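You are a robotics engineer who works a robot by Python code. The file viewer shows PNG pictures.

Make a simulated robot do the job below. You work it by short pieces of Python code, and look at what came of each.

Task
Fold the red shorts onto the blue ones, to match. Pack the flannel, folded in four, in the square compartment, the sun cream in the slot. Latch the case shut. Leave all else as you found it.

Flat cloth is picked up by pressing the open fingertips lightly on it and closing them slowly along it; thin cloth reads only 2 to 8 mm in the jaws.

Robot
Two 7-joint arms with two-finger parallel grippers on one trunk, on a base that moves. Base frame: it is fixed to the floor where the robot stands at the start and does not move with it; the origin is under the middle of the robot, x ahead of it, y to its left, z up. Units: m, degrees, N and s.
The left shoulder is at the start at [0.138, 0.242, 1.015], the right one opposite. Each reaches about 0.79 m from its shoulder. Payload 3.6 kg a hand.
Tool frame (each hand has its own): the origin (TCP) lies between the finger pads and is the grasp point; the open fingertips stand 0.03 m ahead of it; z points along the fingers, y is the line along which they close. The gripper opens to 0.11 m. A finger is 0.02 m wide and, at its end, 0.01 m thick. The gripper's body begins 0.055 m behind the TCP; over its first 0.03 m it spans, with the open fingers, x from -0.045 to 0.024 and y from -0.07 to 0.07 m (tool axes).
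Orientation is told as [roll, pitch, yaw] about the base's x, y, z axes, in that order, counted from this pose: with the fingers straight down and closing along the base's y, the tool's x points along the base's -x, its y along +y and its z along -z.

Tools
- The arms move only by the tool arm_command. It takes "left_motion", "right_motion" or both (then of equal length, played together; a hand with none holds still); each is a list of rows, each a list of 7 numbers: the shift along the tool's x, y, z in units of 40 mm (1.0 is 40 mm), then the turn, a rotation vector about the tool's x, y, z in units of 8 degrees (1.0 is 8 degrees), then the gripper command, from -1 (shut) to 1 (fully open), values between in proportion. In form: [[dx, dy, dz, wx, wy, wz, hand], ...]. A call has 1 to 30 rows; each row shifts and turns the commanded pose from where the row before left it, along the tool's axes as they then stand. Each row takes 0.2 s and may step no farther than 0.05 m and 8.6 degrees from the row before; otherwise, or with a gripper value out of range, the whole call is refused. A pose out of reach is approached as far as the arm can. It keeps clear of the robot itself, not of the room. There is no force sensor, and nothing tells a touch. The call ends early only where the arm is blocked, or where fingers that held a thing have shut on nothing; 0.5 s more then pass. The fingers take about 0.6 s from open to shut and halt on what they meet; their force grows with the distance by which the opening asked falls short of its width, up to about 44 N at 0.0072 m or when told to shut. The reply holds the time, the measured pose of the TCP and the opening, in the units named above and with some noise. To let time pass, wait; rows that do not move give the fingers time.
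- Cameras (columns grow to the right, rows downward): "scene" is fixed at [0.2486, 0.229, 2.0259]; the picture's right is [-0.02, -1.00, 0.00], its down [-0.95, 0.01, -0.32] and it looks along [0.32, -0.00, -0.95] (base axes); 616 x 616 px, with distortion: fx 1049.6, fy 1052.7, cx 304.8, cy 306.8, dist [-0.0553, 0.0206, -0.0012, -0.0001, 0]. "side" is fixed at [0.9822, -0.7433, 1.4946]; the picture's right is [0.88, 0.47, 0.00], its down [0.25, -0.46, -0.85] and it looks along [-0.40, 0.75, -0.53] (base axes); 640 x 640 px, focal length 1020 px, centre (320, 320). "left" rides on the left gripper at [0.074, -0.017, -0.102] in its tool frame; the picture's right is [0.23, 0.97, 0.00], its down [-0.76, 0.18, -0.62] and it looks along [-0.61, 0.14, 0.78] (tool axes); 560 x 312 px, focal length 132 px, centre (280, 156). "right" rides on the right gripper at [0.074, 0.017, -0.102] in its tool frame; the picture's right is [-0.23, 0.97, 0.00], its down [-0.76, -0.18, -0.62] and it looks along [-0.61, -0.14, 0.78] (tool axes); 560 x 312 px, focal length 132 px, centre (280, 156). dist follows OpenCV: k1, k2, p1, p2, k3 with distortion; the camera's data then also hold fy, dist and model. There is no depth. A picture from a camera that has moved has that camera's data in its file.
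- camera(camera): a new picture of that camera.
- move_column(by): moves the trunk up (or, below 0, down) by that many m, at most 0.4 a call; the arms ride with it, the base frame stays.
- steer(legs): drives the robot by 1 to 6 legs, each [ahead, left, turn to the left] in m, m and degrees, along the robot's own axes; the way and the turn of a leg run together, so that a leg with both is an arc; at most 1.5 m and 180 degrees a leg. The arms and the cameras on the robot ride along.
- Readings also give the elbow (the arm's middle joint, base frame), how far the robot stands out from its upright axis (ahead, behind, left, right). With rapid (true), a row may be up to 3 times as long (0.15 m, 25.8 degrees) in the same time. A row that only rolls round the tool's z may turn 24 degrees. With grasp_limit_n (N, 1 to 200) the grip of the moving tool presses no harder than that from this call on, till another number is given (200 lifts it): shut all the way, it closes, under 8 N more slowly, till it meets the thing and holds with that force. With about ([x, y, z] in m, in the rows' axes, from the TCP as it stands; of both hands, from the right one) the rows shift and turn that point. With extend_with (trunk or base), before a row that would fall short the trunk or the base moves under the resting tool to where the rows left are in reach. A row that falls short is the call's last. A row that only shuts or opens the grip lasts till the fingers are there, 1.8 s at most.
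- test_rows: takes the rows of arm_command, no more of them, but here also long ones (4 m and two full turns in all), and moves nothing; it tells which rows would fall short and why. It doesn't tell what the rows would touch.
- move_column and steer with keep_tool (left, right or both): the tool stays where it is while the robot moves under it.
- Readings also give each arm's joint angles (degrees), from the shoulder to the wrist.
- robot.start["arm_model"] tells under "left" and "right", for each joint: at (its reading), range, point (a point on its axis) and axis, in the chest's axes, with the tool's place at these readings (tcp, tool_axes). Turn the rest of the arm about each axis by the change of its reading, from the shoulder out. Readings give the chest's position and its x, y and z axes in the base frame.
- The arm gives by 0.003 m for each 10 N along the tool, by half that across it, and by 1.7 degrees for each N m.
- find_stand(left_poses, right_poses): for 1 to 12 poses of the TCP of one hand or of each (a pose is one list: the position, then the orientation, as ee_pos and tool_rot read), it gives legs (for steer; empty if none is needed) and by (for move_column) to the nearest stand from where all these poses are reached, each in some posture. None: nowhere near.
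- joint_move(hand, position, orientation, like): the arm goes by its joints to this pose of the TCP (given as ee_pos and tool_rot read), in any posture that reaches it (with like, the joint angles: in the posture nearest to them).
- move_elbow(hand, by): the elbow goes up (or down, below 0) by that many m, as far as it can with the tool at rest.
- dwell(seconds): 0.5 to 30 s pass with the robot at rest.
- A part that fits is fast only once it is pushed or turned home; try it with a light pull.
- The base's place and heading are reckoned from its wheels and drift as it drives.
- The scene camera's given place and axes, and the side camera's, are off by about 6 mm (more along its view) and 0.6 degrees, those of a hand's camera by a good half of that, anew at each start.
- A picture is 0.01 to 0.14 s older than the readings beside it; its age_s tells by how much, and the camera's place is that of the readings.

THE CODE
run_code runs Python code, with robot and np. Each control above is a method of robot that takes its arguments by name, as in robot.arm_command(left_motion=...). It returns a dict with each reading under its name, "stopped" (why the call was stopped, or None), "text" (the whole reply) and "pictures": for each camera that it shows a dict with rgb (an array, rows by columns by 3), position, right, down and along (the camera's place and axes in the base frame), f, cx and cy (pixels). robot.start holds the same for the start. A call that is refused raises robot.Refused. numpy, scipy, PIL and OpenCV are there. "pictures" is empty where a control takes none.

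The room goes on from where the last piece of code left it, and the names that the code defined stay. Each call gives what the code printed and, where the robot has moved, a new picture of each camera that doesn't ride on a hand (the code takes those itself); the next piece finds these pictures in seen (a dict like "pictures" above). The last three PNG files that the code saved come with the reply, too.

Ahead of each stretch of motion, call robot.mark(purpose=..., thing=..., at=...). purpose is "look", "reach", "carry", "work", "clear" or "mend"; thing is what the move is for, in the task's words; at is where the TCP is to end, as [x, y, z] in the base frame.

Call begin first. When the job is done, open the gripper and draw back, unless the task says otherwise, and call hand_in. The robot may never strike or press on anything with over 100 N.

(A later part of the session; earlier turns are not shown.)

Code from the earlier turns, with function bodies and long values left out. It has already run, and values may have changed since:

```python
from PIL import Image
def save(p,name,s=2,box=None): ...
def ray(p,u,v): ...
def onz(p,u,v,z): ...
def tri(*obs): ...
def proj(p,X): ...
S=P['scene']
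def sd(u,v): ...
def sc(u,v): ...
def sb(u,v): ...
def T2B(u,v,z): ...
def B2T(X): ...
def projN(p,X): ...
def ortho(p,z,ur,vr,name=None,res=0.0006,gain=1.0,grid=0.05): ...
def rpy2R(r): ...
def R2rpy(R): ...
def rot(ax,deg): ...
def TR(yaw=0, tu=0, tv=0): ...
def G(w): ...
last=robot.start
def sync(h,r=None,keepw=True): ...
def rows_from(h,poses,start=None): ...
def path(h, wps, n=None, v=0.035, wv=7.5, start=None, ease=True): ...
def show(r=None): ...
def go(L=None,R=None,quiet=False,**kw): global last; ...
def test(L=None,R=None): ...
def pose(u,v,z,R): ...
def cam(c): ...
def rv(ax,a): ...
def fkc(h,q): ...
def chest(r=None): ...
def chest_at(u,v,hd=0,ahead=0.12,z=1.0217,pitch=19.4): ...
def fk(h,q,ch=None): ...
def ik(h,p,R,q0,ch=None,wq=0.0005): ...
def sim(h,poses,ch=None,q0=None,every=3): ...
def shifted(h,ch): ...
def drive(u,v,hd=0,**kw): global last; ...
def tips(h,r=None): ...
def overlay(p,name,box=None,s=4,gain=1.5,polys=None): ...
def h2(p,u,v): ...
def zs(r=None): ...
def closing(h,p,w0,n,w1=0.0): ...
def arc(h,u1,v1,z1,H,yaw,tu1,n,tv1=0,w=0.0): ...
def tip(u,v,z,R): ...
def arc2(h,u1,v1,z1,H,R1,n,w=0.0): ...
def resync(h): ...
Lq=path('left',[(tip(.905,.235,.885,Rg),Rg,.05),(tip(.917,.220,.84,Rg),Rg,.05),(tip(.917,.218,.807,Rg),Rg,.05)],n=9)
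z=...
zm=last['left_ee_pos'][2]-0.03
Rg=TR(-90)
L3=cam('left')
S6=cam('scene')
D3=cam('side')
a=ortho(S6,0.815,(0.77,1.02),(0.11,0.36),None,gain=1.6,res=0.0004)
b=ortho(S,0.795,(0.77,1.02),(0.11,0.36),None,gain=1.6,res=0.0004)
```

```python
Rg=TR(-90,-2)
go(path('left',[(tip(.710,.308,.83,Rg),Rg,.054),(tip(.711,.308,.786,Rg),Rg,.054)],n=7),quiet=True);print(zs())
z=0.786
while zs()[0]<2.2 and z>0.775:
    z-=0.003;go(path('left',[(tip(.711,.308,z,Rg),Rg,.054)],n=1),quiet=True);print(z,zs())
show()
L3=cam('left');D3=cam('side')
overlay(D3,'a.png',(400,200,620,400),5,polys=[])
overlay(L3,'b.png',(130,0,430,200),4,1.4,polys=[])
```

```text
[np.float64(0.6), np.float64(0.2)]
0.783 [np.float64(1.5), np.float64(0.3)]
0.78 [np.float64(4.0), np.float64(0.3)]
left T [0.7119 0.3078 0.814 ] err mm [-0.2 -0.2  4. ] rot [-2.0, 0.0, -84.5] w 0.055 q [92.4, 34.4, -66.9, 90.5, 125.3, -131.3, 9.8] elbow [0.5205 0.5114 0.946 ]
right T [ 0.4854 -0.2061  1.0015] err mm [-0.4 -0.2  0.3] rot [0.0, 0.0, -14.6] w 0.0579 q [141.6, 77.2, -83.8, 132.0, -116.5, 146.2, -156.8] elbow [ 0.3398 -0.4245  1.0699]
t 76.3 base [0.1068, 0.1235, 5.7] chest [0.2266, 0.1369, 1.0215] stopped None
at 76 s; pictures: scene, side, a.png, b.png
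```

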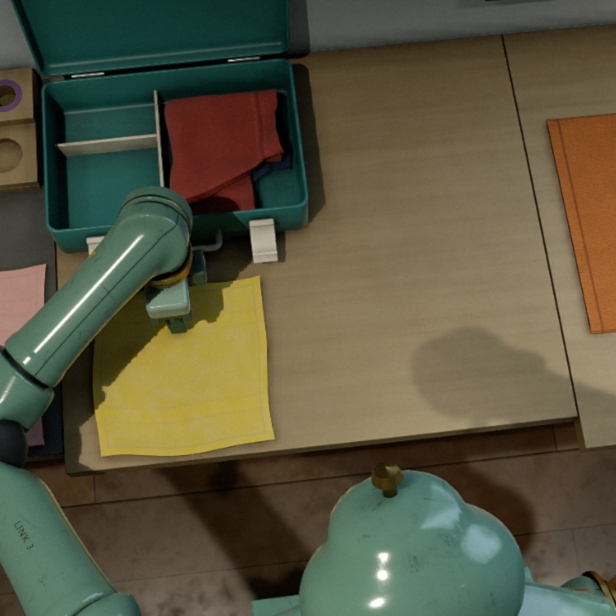

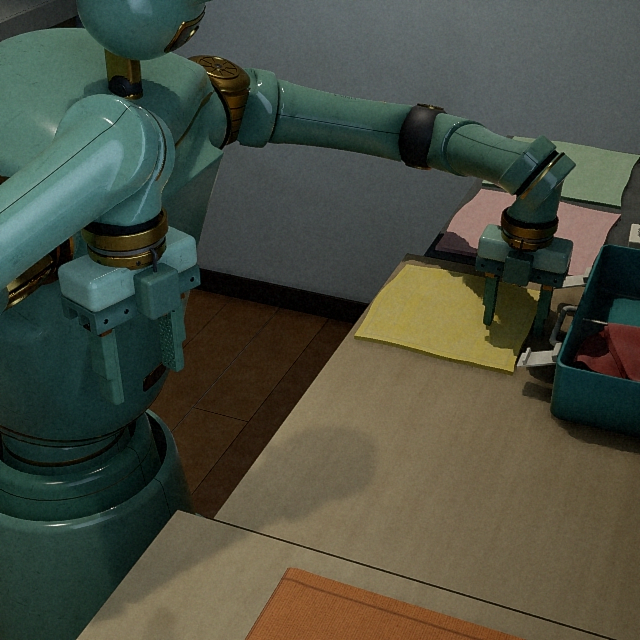

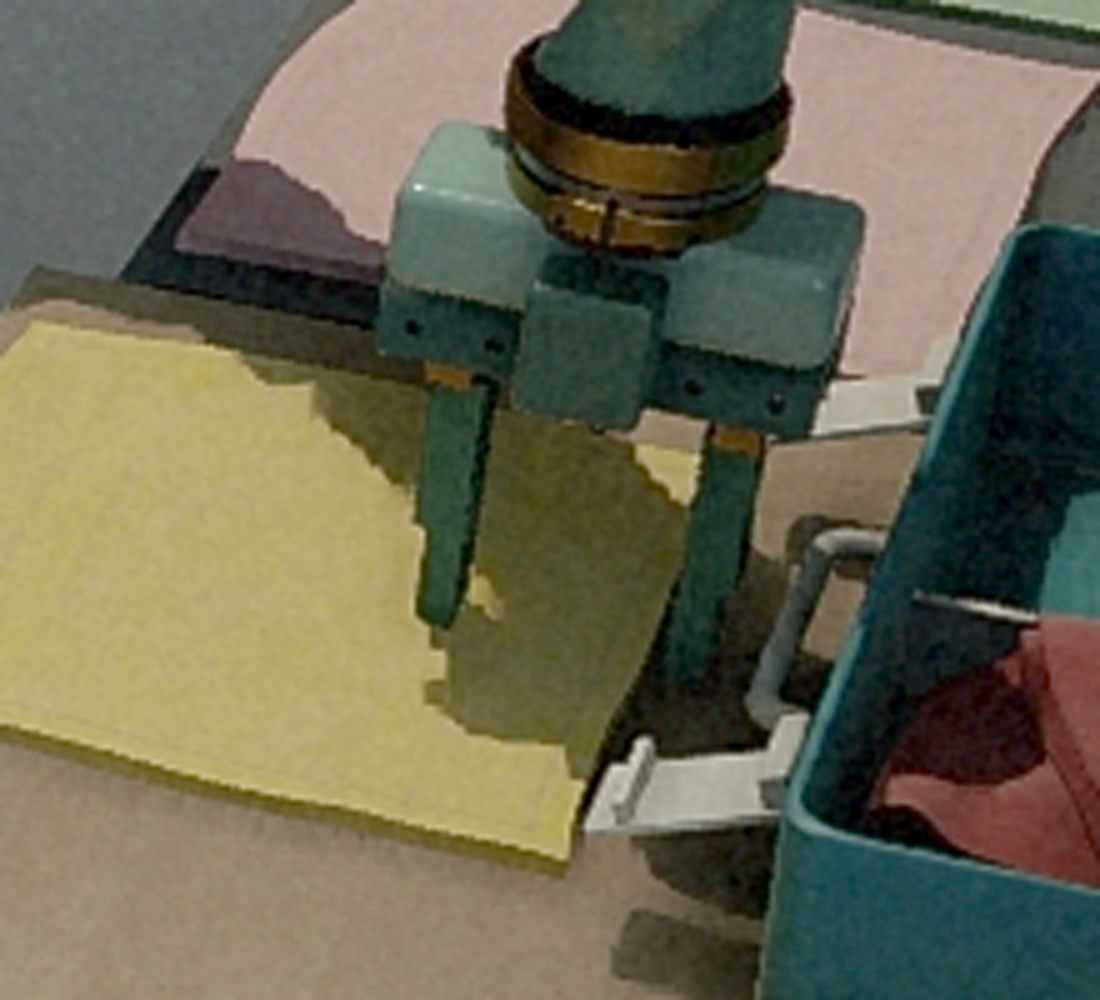

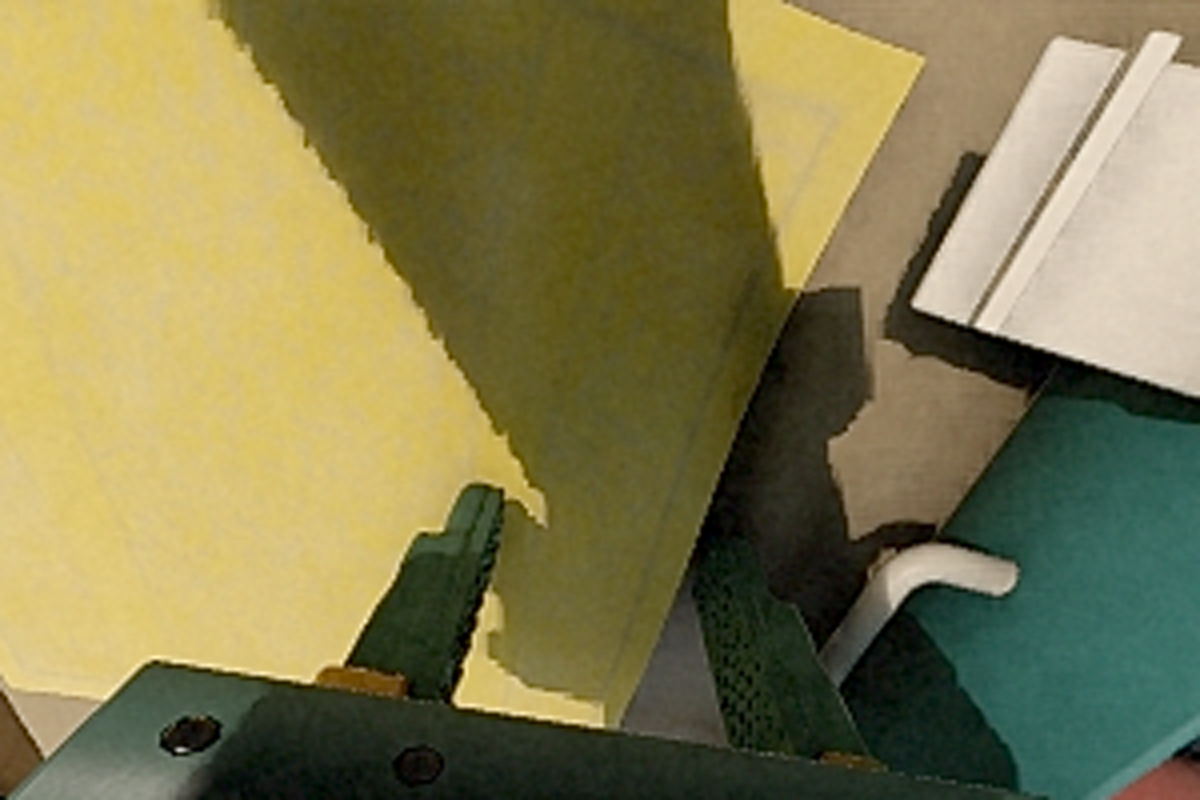

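```python
robot.mark(purpose='work',thing='flannel',at=[float(x) for x in T2B(0.58,0.308,0.83)])
n=9
Lq=[(tip(.711-0.004*(i+1)/n,.308,.7805,Rg),Rg,.054*(1-(i+1)/n)) for i in range(n)]
go(Lq+[Lq[-1]])
L3=cam('left');D3=cam('side')
overlay(D3,'a.png',(340,200,600,400),4,polys=[])
overlay(L3,'b.png',(130,0,430,200),4,1.4,polys=[])
ortho(cam('scene'),0.787,(0.48,0.83),(0.13,0.5),'c.png',gain=1.0,res=0.0004)
```

```text
left T [0.7091 0.3075 0.8145] err mm [ 1.1 -0.5  4. ] rot [-1.6, -0.2, -84.5] w 0.0066 q [92.3, 34.9, -66.9, 91.6, 125.1, -130.9, 10.1] elbow [0.5184 0.5136 0.9459]
right T [ 0.4853 -0.2061  1.0015] err mm [-0.5 -0.2  0.3] rot [0.0, 0.0, -14.6] w 0.0579 q [141.7, 77.2, -83.8, 132.0, -116.5, 146.2, -156.9] elbow [ 0.3398 -0.4245  1.0699]
t 84.4 base [0.1068, 0.1235, 5.7] chest [0.2266, 0.1369, 1.0214] stopped None
at 84 s; pictures: scene, side, a.png, b.png, c.png
```

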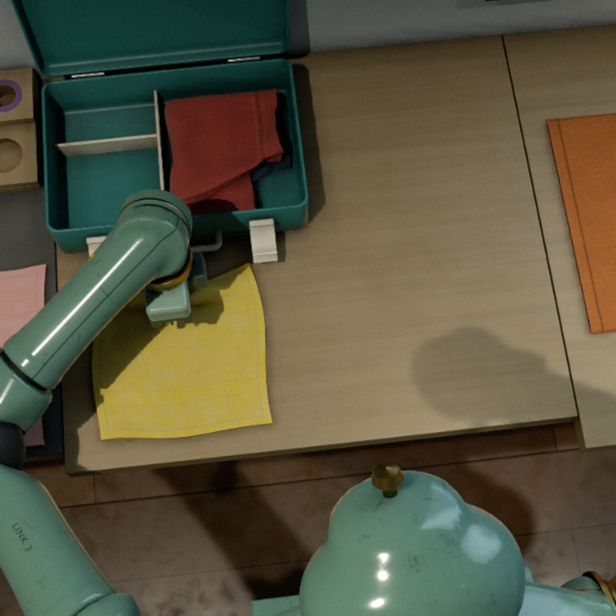

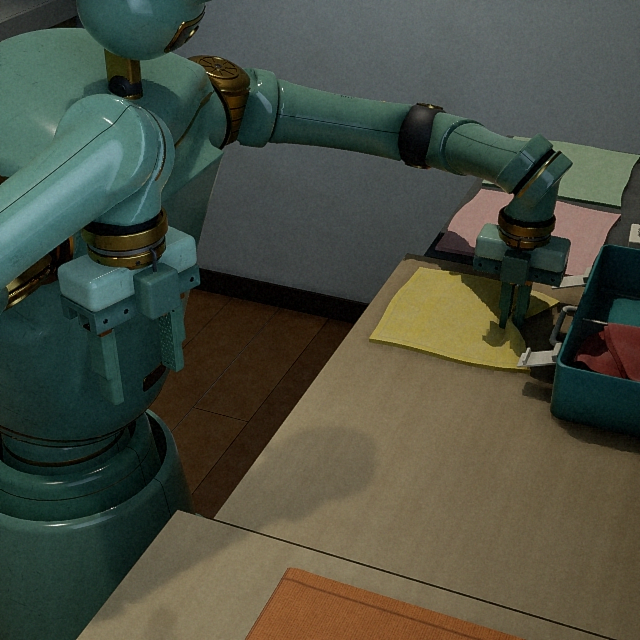

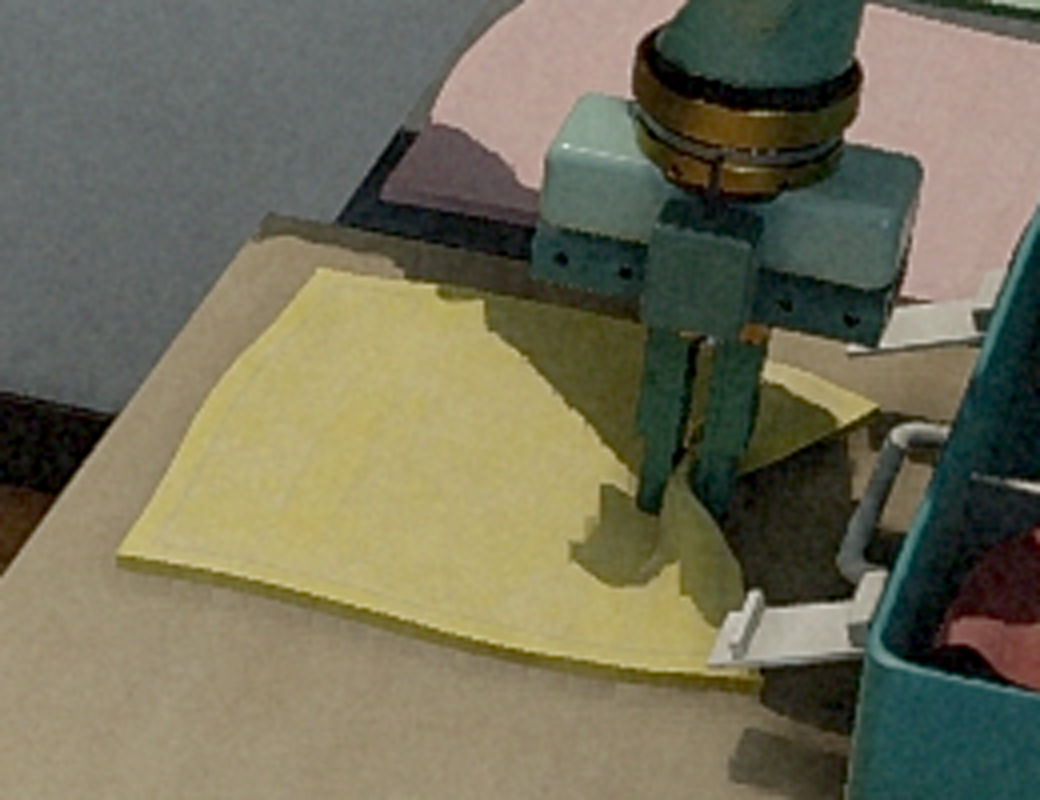

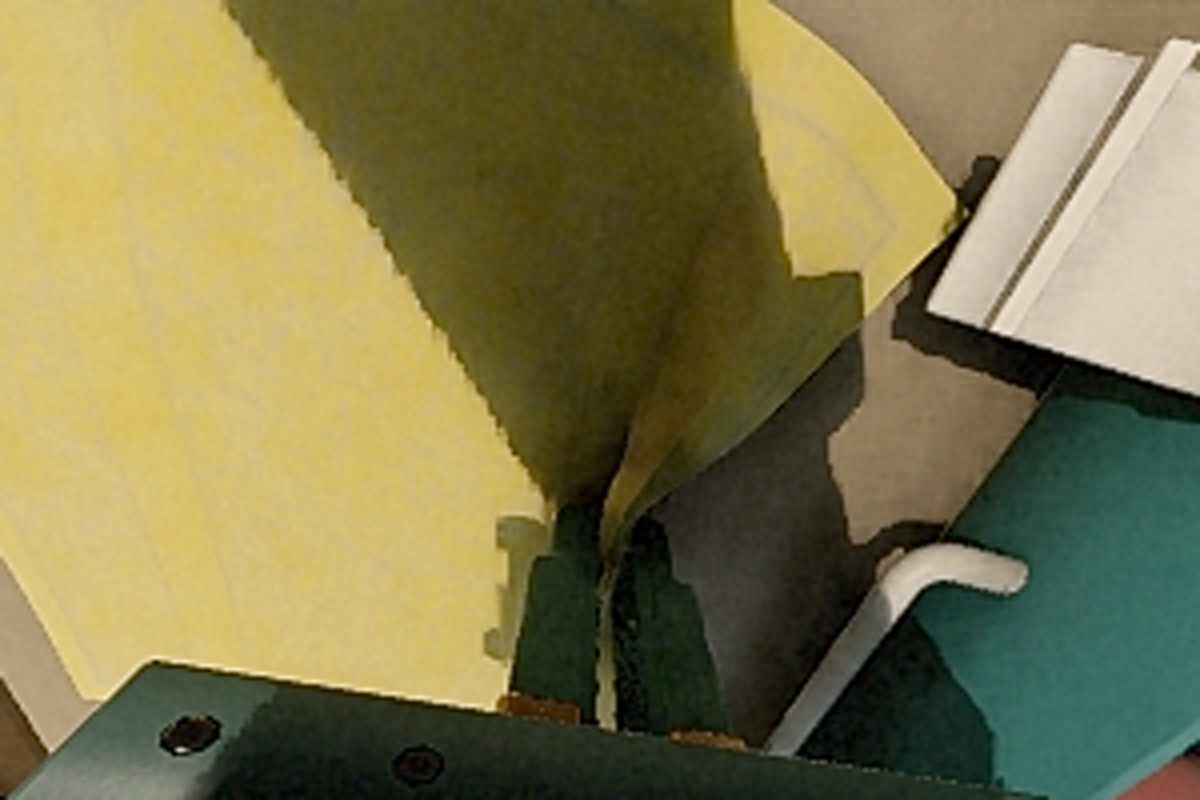

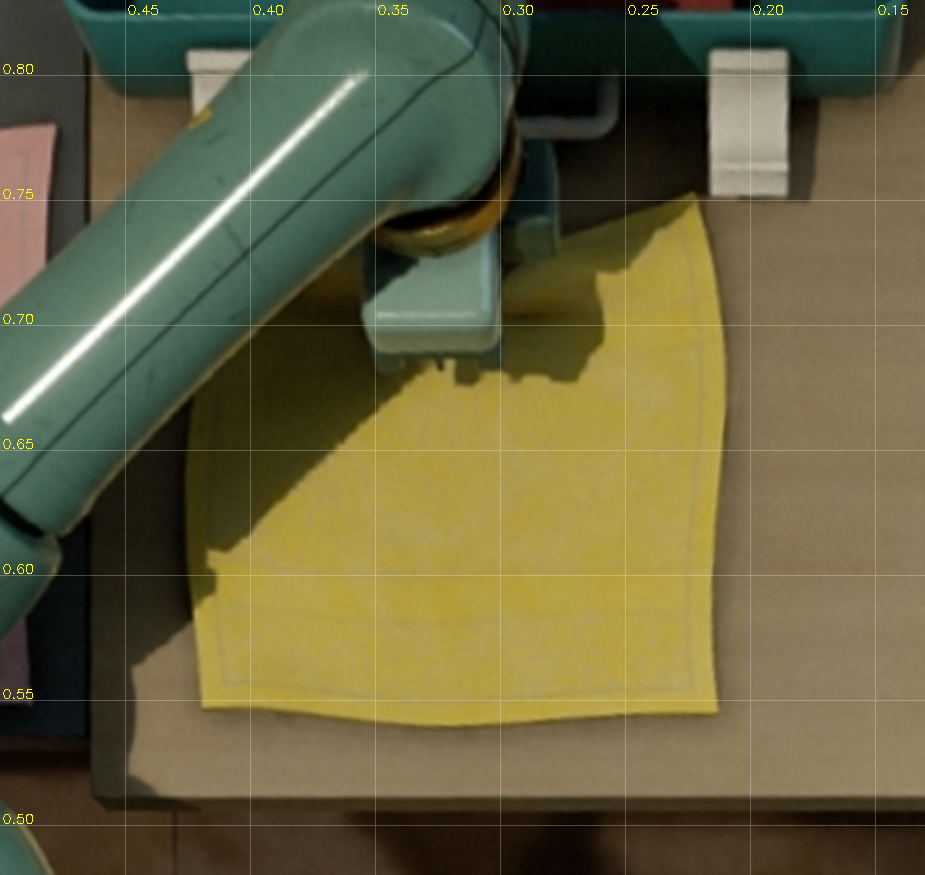

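```python
Lq=arc2('left',0.588,0.308,0.803,0.055,TR(-90,20),14)
t=test(Lq)
if 'every row' in t['text']:
    go(Lq)
    L3=cam('left');D3=cam('side')
    overlay(D3,'a.png',(320,190,580,400),4,polys=[])
    overlay(L3,'b.png',None,2,1.2,polys=[])
    ortho(cam('scene'),0.795,(0.48,0.83),(0.13,0.5),'c.png',gain=1.0,res=0.0004)
```

```text
every row is in reach
left T [0.5781 0.3077 0.8314] err mm [ 0.3 -0.3  0.2] rot [20.1, 0.2, -84.4] w 0.0058 q [89.3, 51.9, -69.4, 140.2, 108.7, -124.6, 35.1] elbow [0.4603 0.5855 0.951 ]
right T [ 0.4856 -0.2059  1.0015] err mm [-0.2  0.   0.3] rot [0.0, 0.0, -14.6] w 0.0579 q [141.6, 77.2, -83.8, 132.0, -116.5, 146.2, -156.8] elbow [ 0.3398 -0.4245  1.0699]
t 87.7 base [0.1068, 0.1235, 5.7] chest [0.2269, 0.1371, 1.0215] stopped None
at 88 s; pictures: scene, side, a.png, b.png, c.png
```

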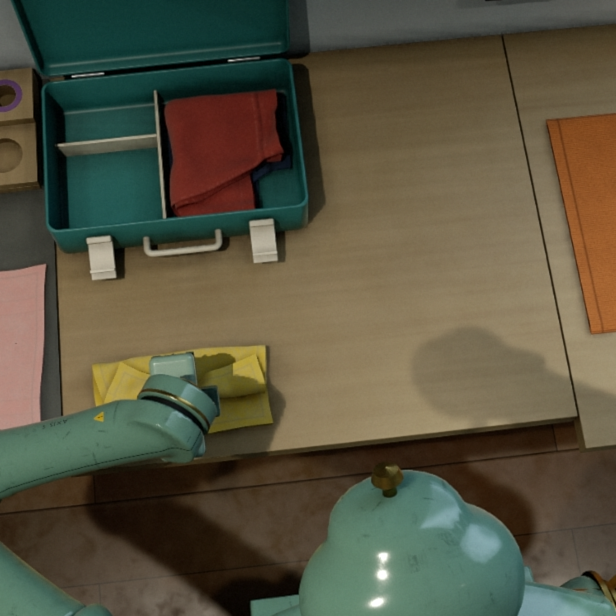

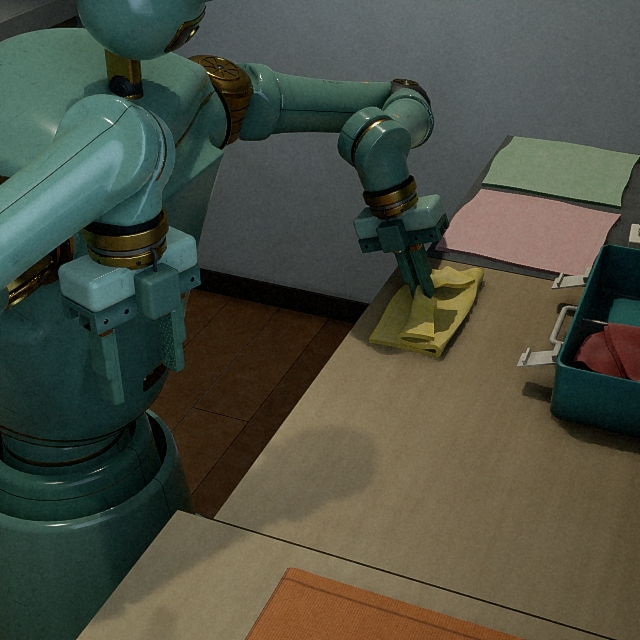

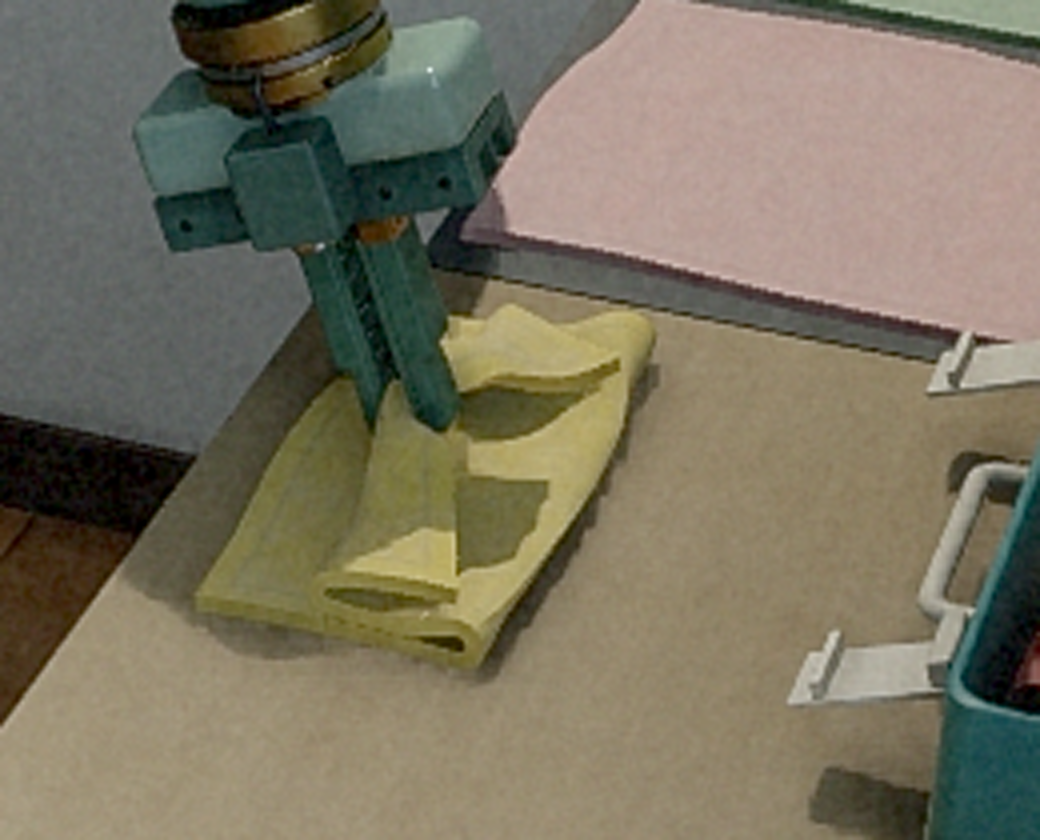

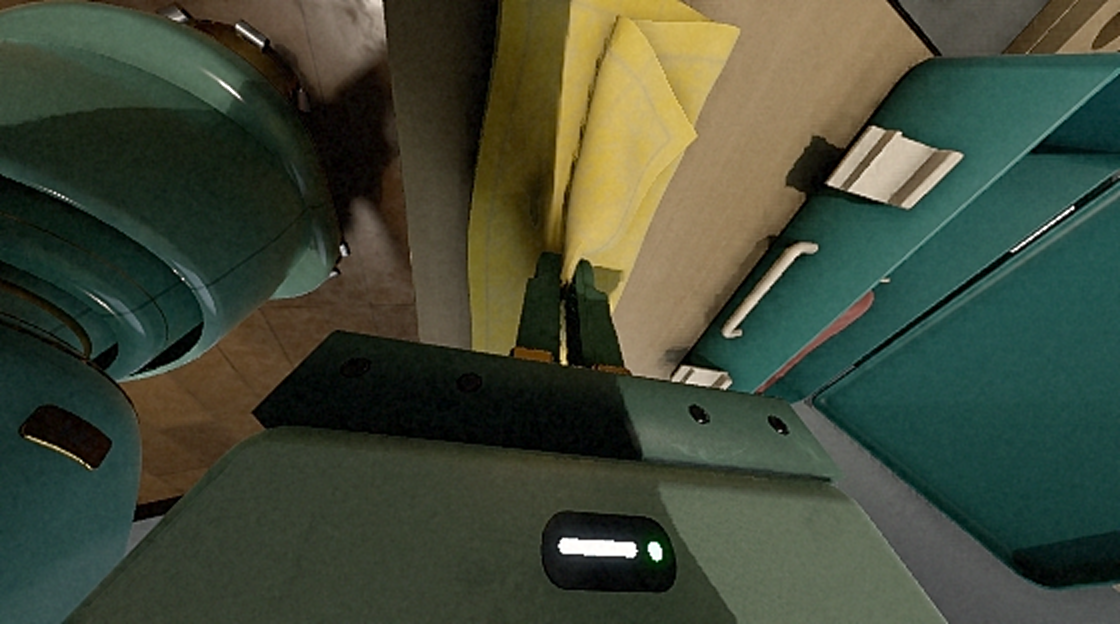

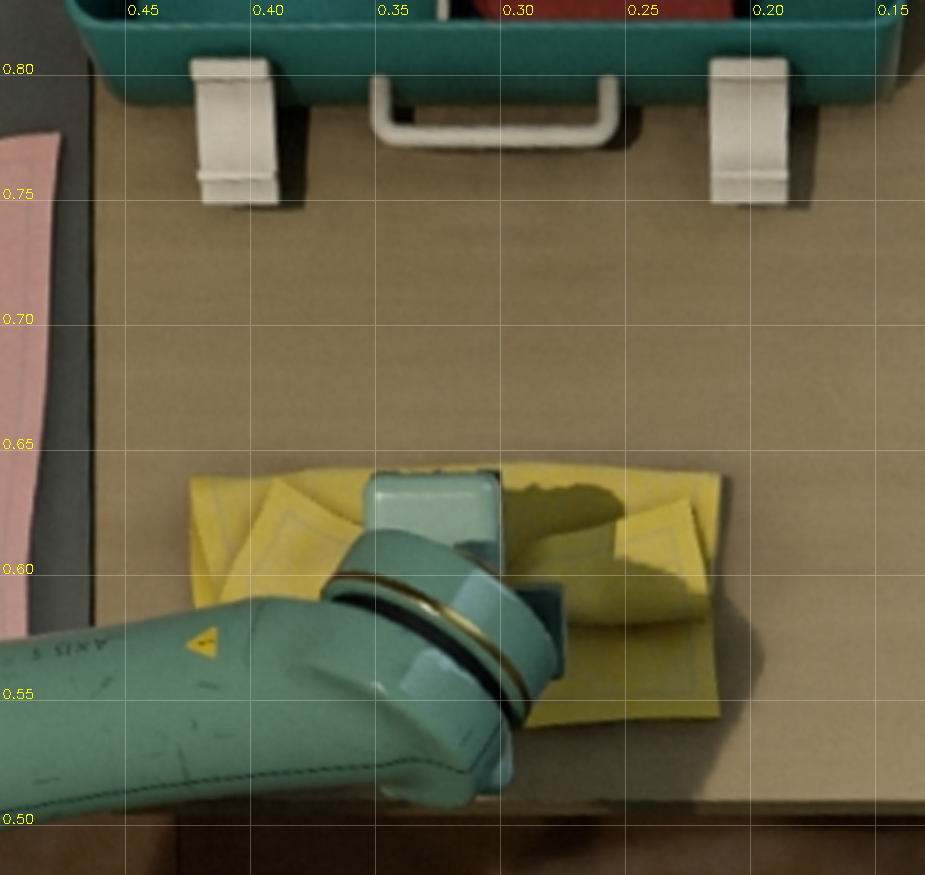

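```python
Ra=TR(-90,10);Rb=TR(-90,0)
Lq=path('left',[(tip(.583,.308,.795,Ra),Ra,.022),(tip(.560,.308,.7935,TR(-90,3)),TR(-90,3),.03),(tip(.516,.308,.7935,Rb),Rb,.03)],n=9,ease=False)
Lq+=path('left',[(tip(.516,.306,.825,Rb),Rb,.04),(tip(.55,.29,.865,TR(-70)),TR(-70),.05)],n=6,start=Lq[-1],ease=False)
t=test(Lq)
if 'every row' in t['text']:
    go(Lq)
    L3=cam('left');D3=cam('side')
    overlay(D3,'a.png',(320,190,580,400),4,polys=[])
    overlay(L3,'b.png',None,2,1.2,polys=[])
    ortho(cam('scene'),0.795,(0.48,0.83),(0.13,0.5),'c.png',gain=1.0,res=0.0004)
```

```text
every row is in reach
left T [0.5502 0.2898 0.8952] err mm [ 0.2 -0.2  0.2] rot [-0.1, 0.1, -64.4] w 0.0506 q [112.2, 47.3, -78.1, 129.6, 143.7, -123.8, 56.4] elbow [0.4877 0.5668 1.0329]
right T [ 0.4856 -0.2058  1.0015] err mm [-0.2  0.1  0.3] rot [0.0, 0.0, -14.6] w 0.0579 q [141.6, 77.2, -83.8, 132.0, -116.5, 146.1, -156.8] elbow [ 0.3398 -0.4245  1.0699]
t 91.3 base [0.1068, 0.1235, 5.7] chest [0.2267, 0.1372, 1.0217] stopped None
at 91 s; pictures: scene, side, a.png, b.png, c.png
```

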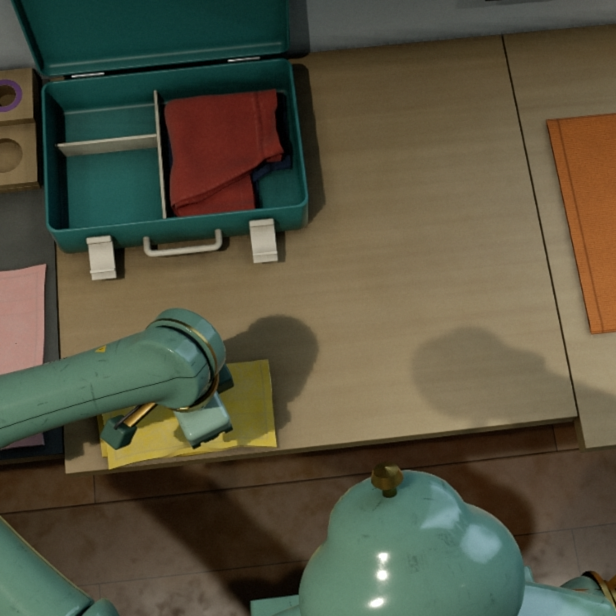

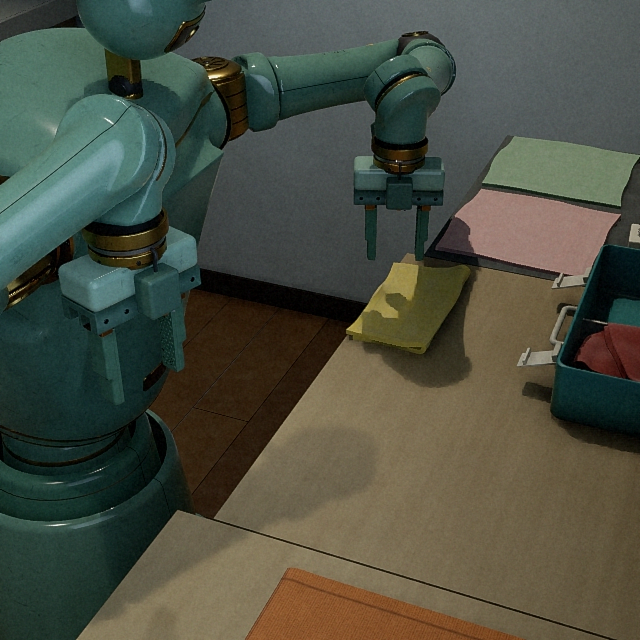

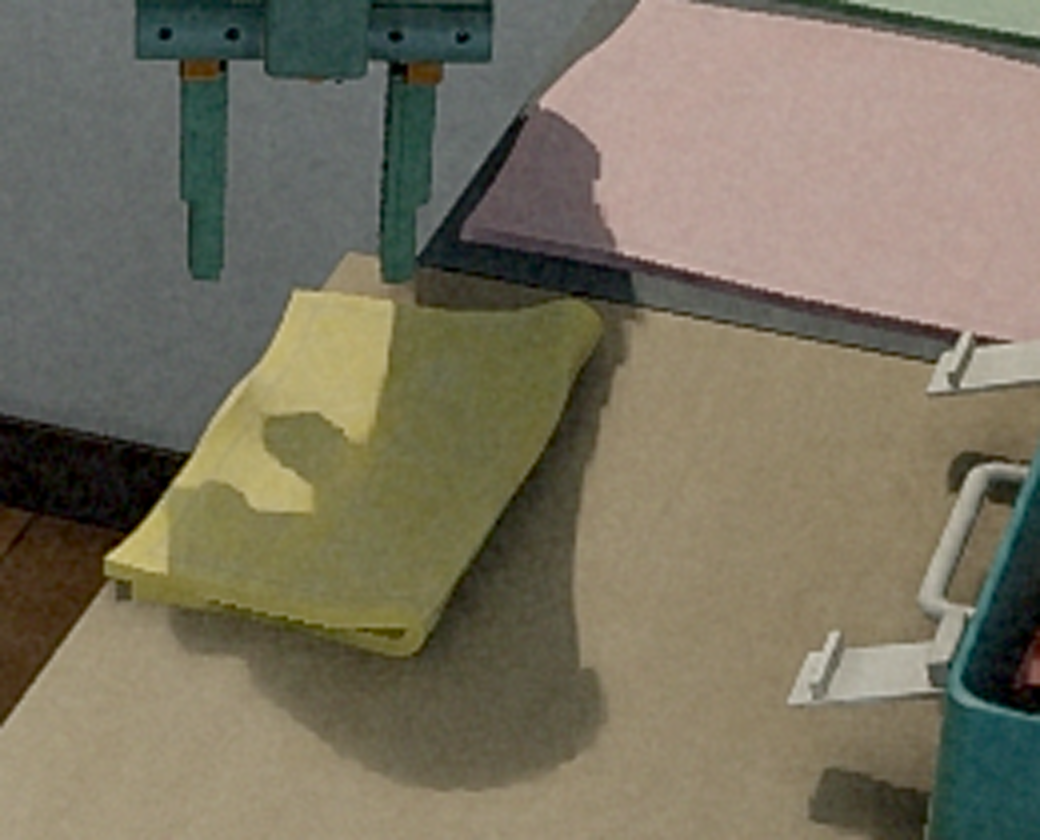

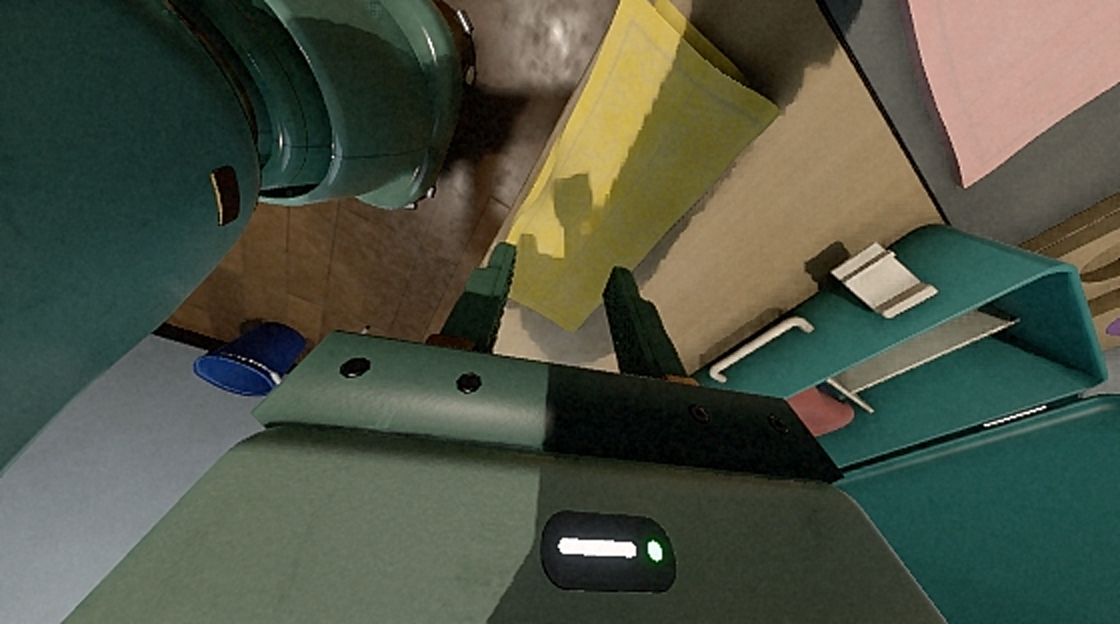

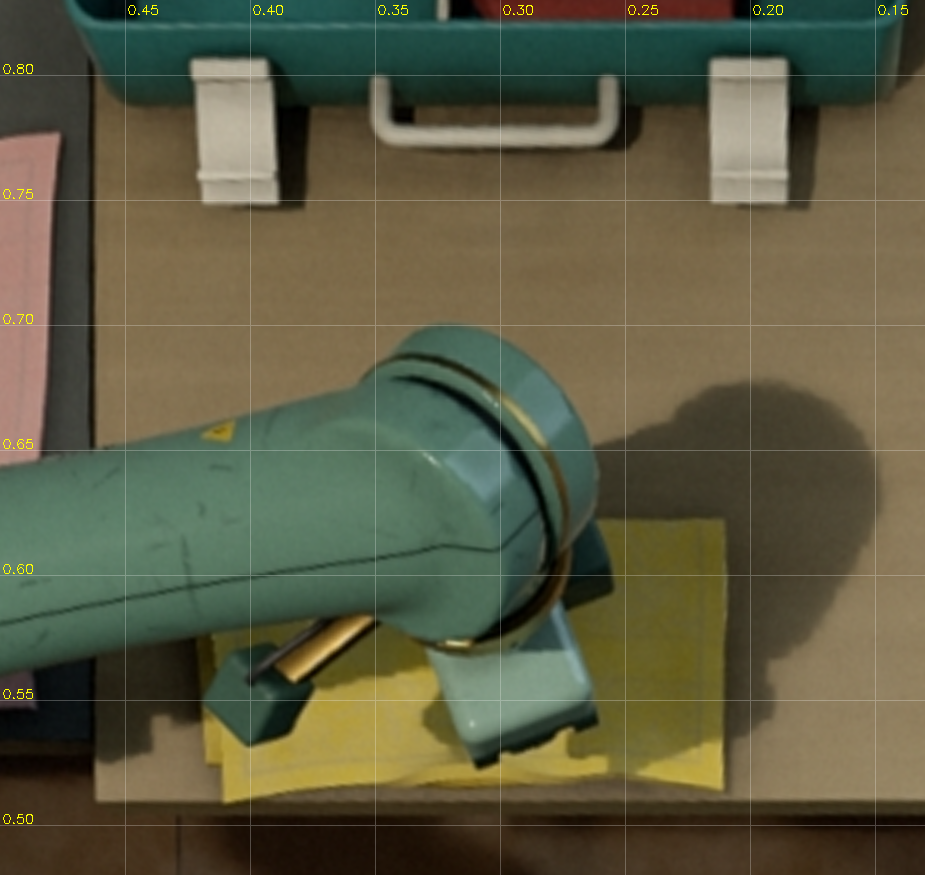

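```python
ortho(L3,0.79,(0.48,0.70),(0.15,0.47),'c.png',gain=1.0,res=0.0003)
print([B2T(onz(L3,u/2,v/2,0.79)) for u,v in [(573,332),(515,297),(780,111),(660,0)]])
robot.mark(purpose='reach',thing='flannel',at=[float(x) for x in T2B(0.568,0.22,0.815)])
Rg=TR(0,0,4)
Lq=path('left',[(tip(.566,.235,.85,TR(-15,0,3)),TR(-15,0,3),.044),(tip(.569,.221,.815,Rg),Rg,.044)],n=11)
t=test(Lq)
go(Lq)
L3=cam('left');D3=cam('side')
overlay(L3,'b.png',None,2,1.2,polys=[])
ortho(L3,0.79,(0.48,0.70),(0.15,0.47),'a.png',gain=1.0,res=0.0003)
```

```text
[array([0.6256, 0.1997, 0.79  ]), array([0.5531, 0.2066, 0.79  ]), array([0.6263, 0.4237, 0.79  ]), array([0.5299, 0.415 , 0.79  ])]
every row is in reach
left T [0.5689 0.2194 0.8453] err mm [-0.1  0.5  0.4] rot [4.2, 0.0, 5.5] w 0.0445 q [119.8, 30.7, -97.1, 120.9, 130.7, -106.9, 123.1] elbow [0.5357 0.492  1.062 ]
right T [ 0.4858 -0.2058  1.0014] err mm [0.  0.1 0.2] rot [0.0, 0.0, -14.6] w 0.0579 q [141.7, 77.2, -83.7, 132.0, -116.5, 146.3, -156.9] elbow [ 0.3398 -0.4245  1.0699]
t 93.7 base [0.1068, 0.1235, 5.7] chest [0.2272, 0.1371, 1.021] stopped None
at 94 s; pictures: scene, side, c.png, b.png, a.png
```

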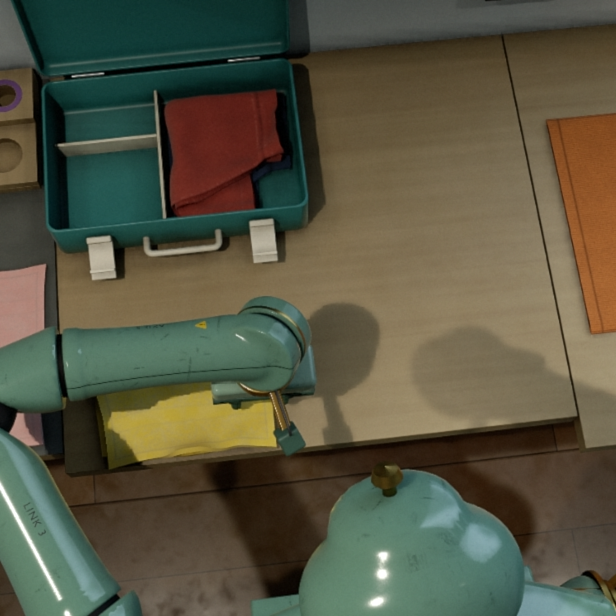

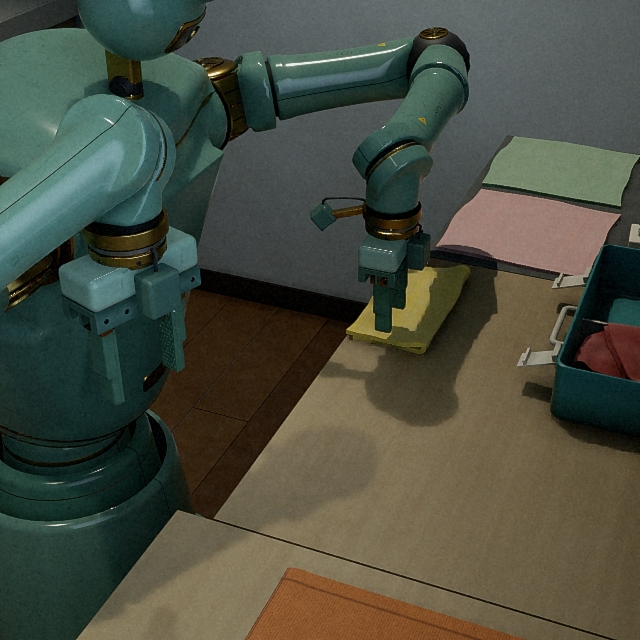

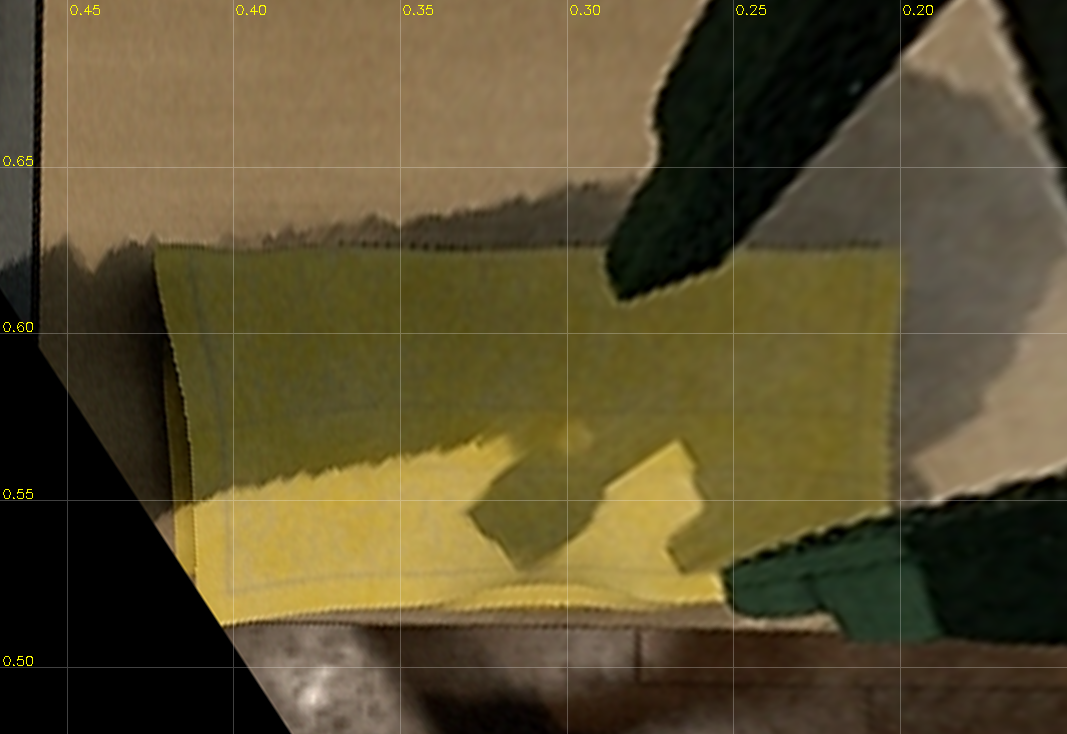

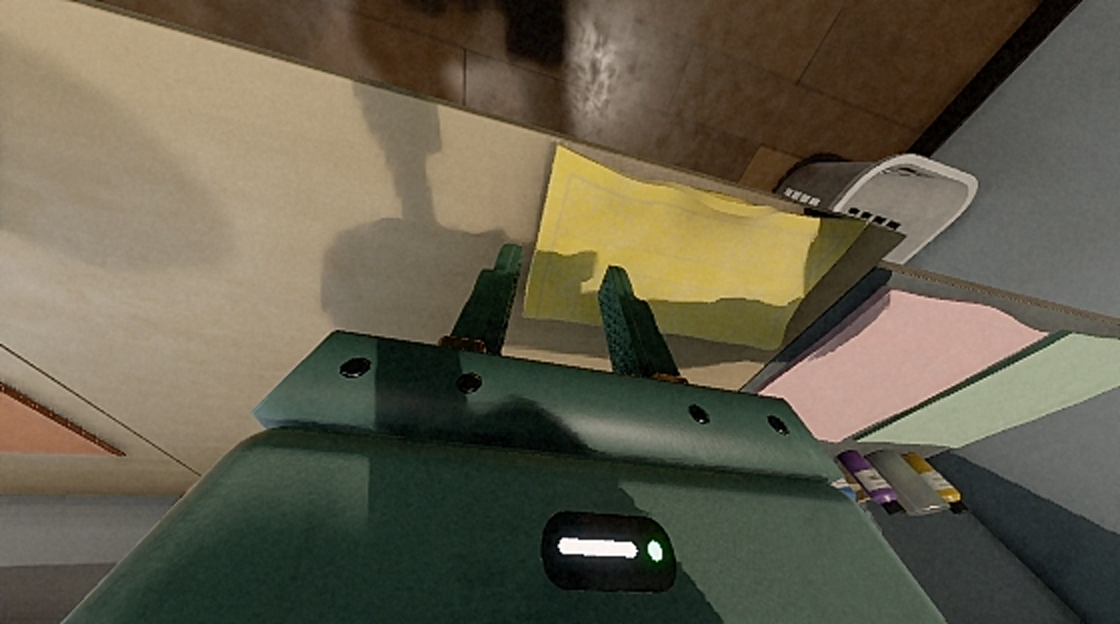

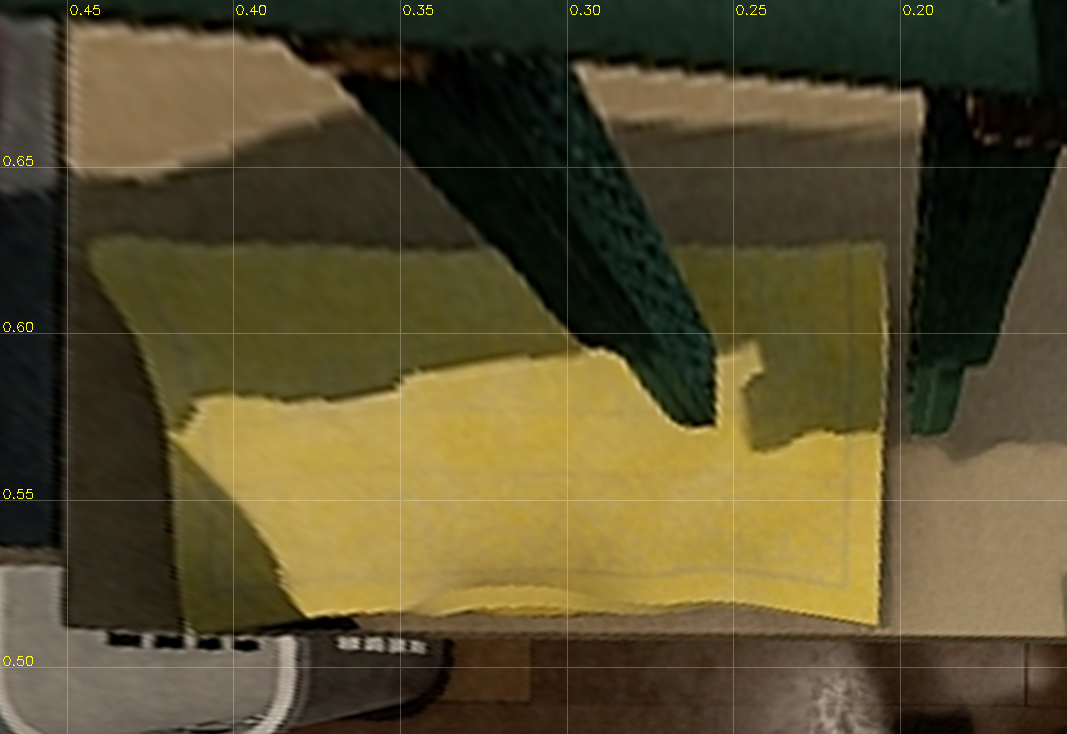

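```python
go(path('left',[(tip(.570,.2225,.7825,Rg),Rg,.044)],n=4),quiet=True);print(zs())
z=0.7825
while zs()[0]<2.2 and z>0.775:
    z-=0.0025;go(path('left',[(tip(.570,.2225,z,Rg),Rg,.044)],n=1),quiet=True);print(z,zs())
robot.mark(purpose='work',thing='flannel',at=[float(x) for x in T2B(0.57,0.375,0.83)])
n=7
Lq=[(tip(.570,.2225+0.003*(i+1)/n,z,Rg),Rg,.044*(1-(i+1)/n)) for i in range(n)]
go(Lq+[Lq[-1]])
L3=cam('left');D3=cam('side')
overlay(D3,'a.png',(300,220,500,400),5,polys=[])
overlay(L3,'b.png',(180,20,480,200),4,1.2,polys=[])
ortho(L3,0.79,(0.48,0.70),(0.15,0.47),'c.png',gain=1.0,res=0.0003)
```

```text
[np.float64(2.4), np.float64(0.4)]
left T [0.5707 0.2221 0.816 ] err mm [ 0.7 -1.3  3.6] rot [4.2, -0.2, 5.4] w 0.0088 q [115.8, 31.1, -98.7, 121.1, 124.8, -104.9, 122.3] elbow [0.537  0.4938 1.042 ]
right T [ 0.4853 -0.2062  1.0015] err mm [-0.5 -0.3  0.3] rot [0.1, 0.0, -14.6] w 0.0579 q [141.7, 77.2, -83.7, 132.0, -116.5, 146.3, -156.9] elbow [ 0.34   -0.4246  1.0691]
t 101.9 base [0.1068, 0.1235, 5.7] chest [0.2267, 0.1368, 1.0211] stopped None
at 102 s; pictures: scene, side, a.png, b.png, c.png
```

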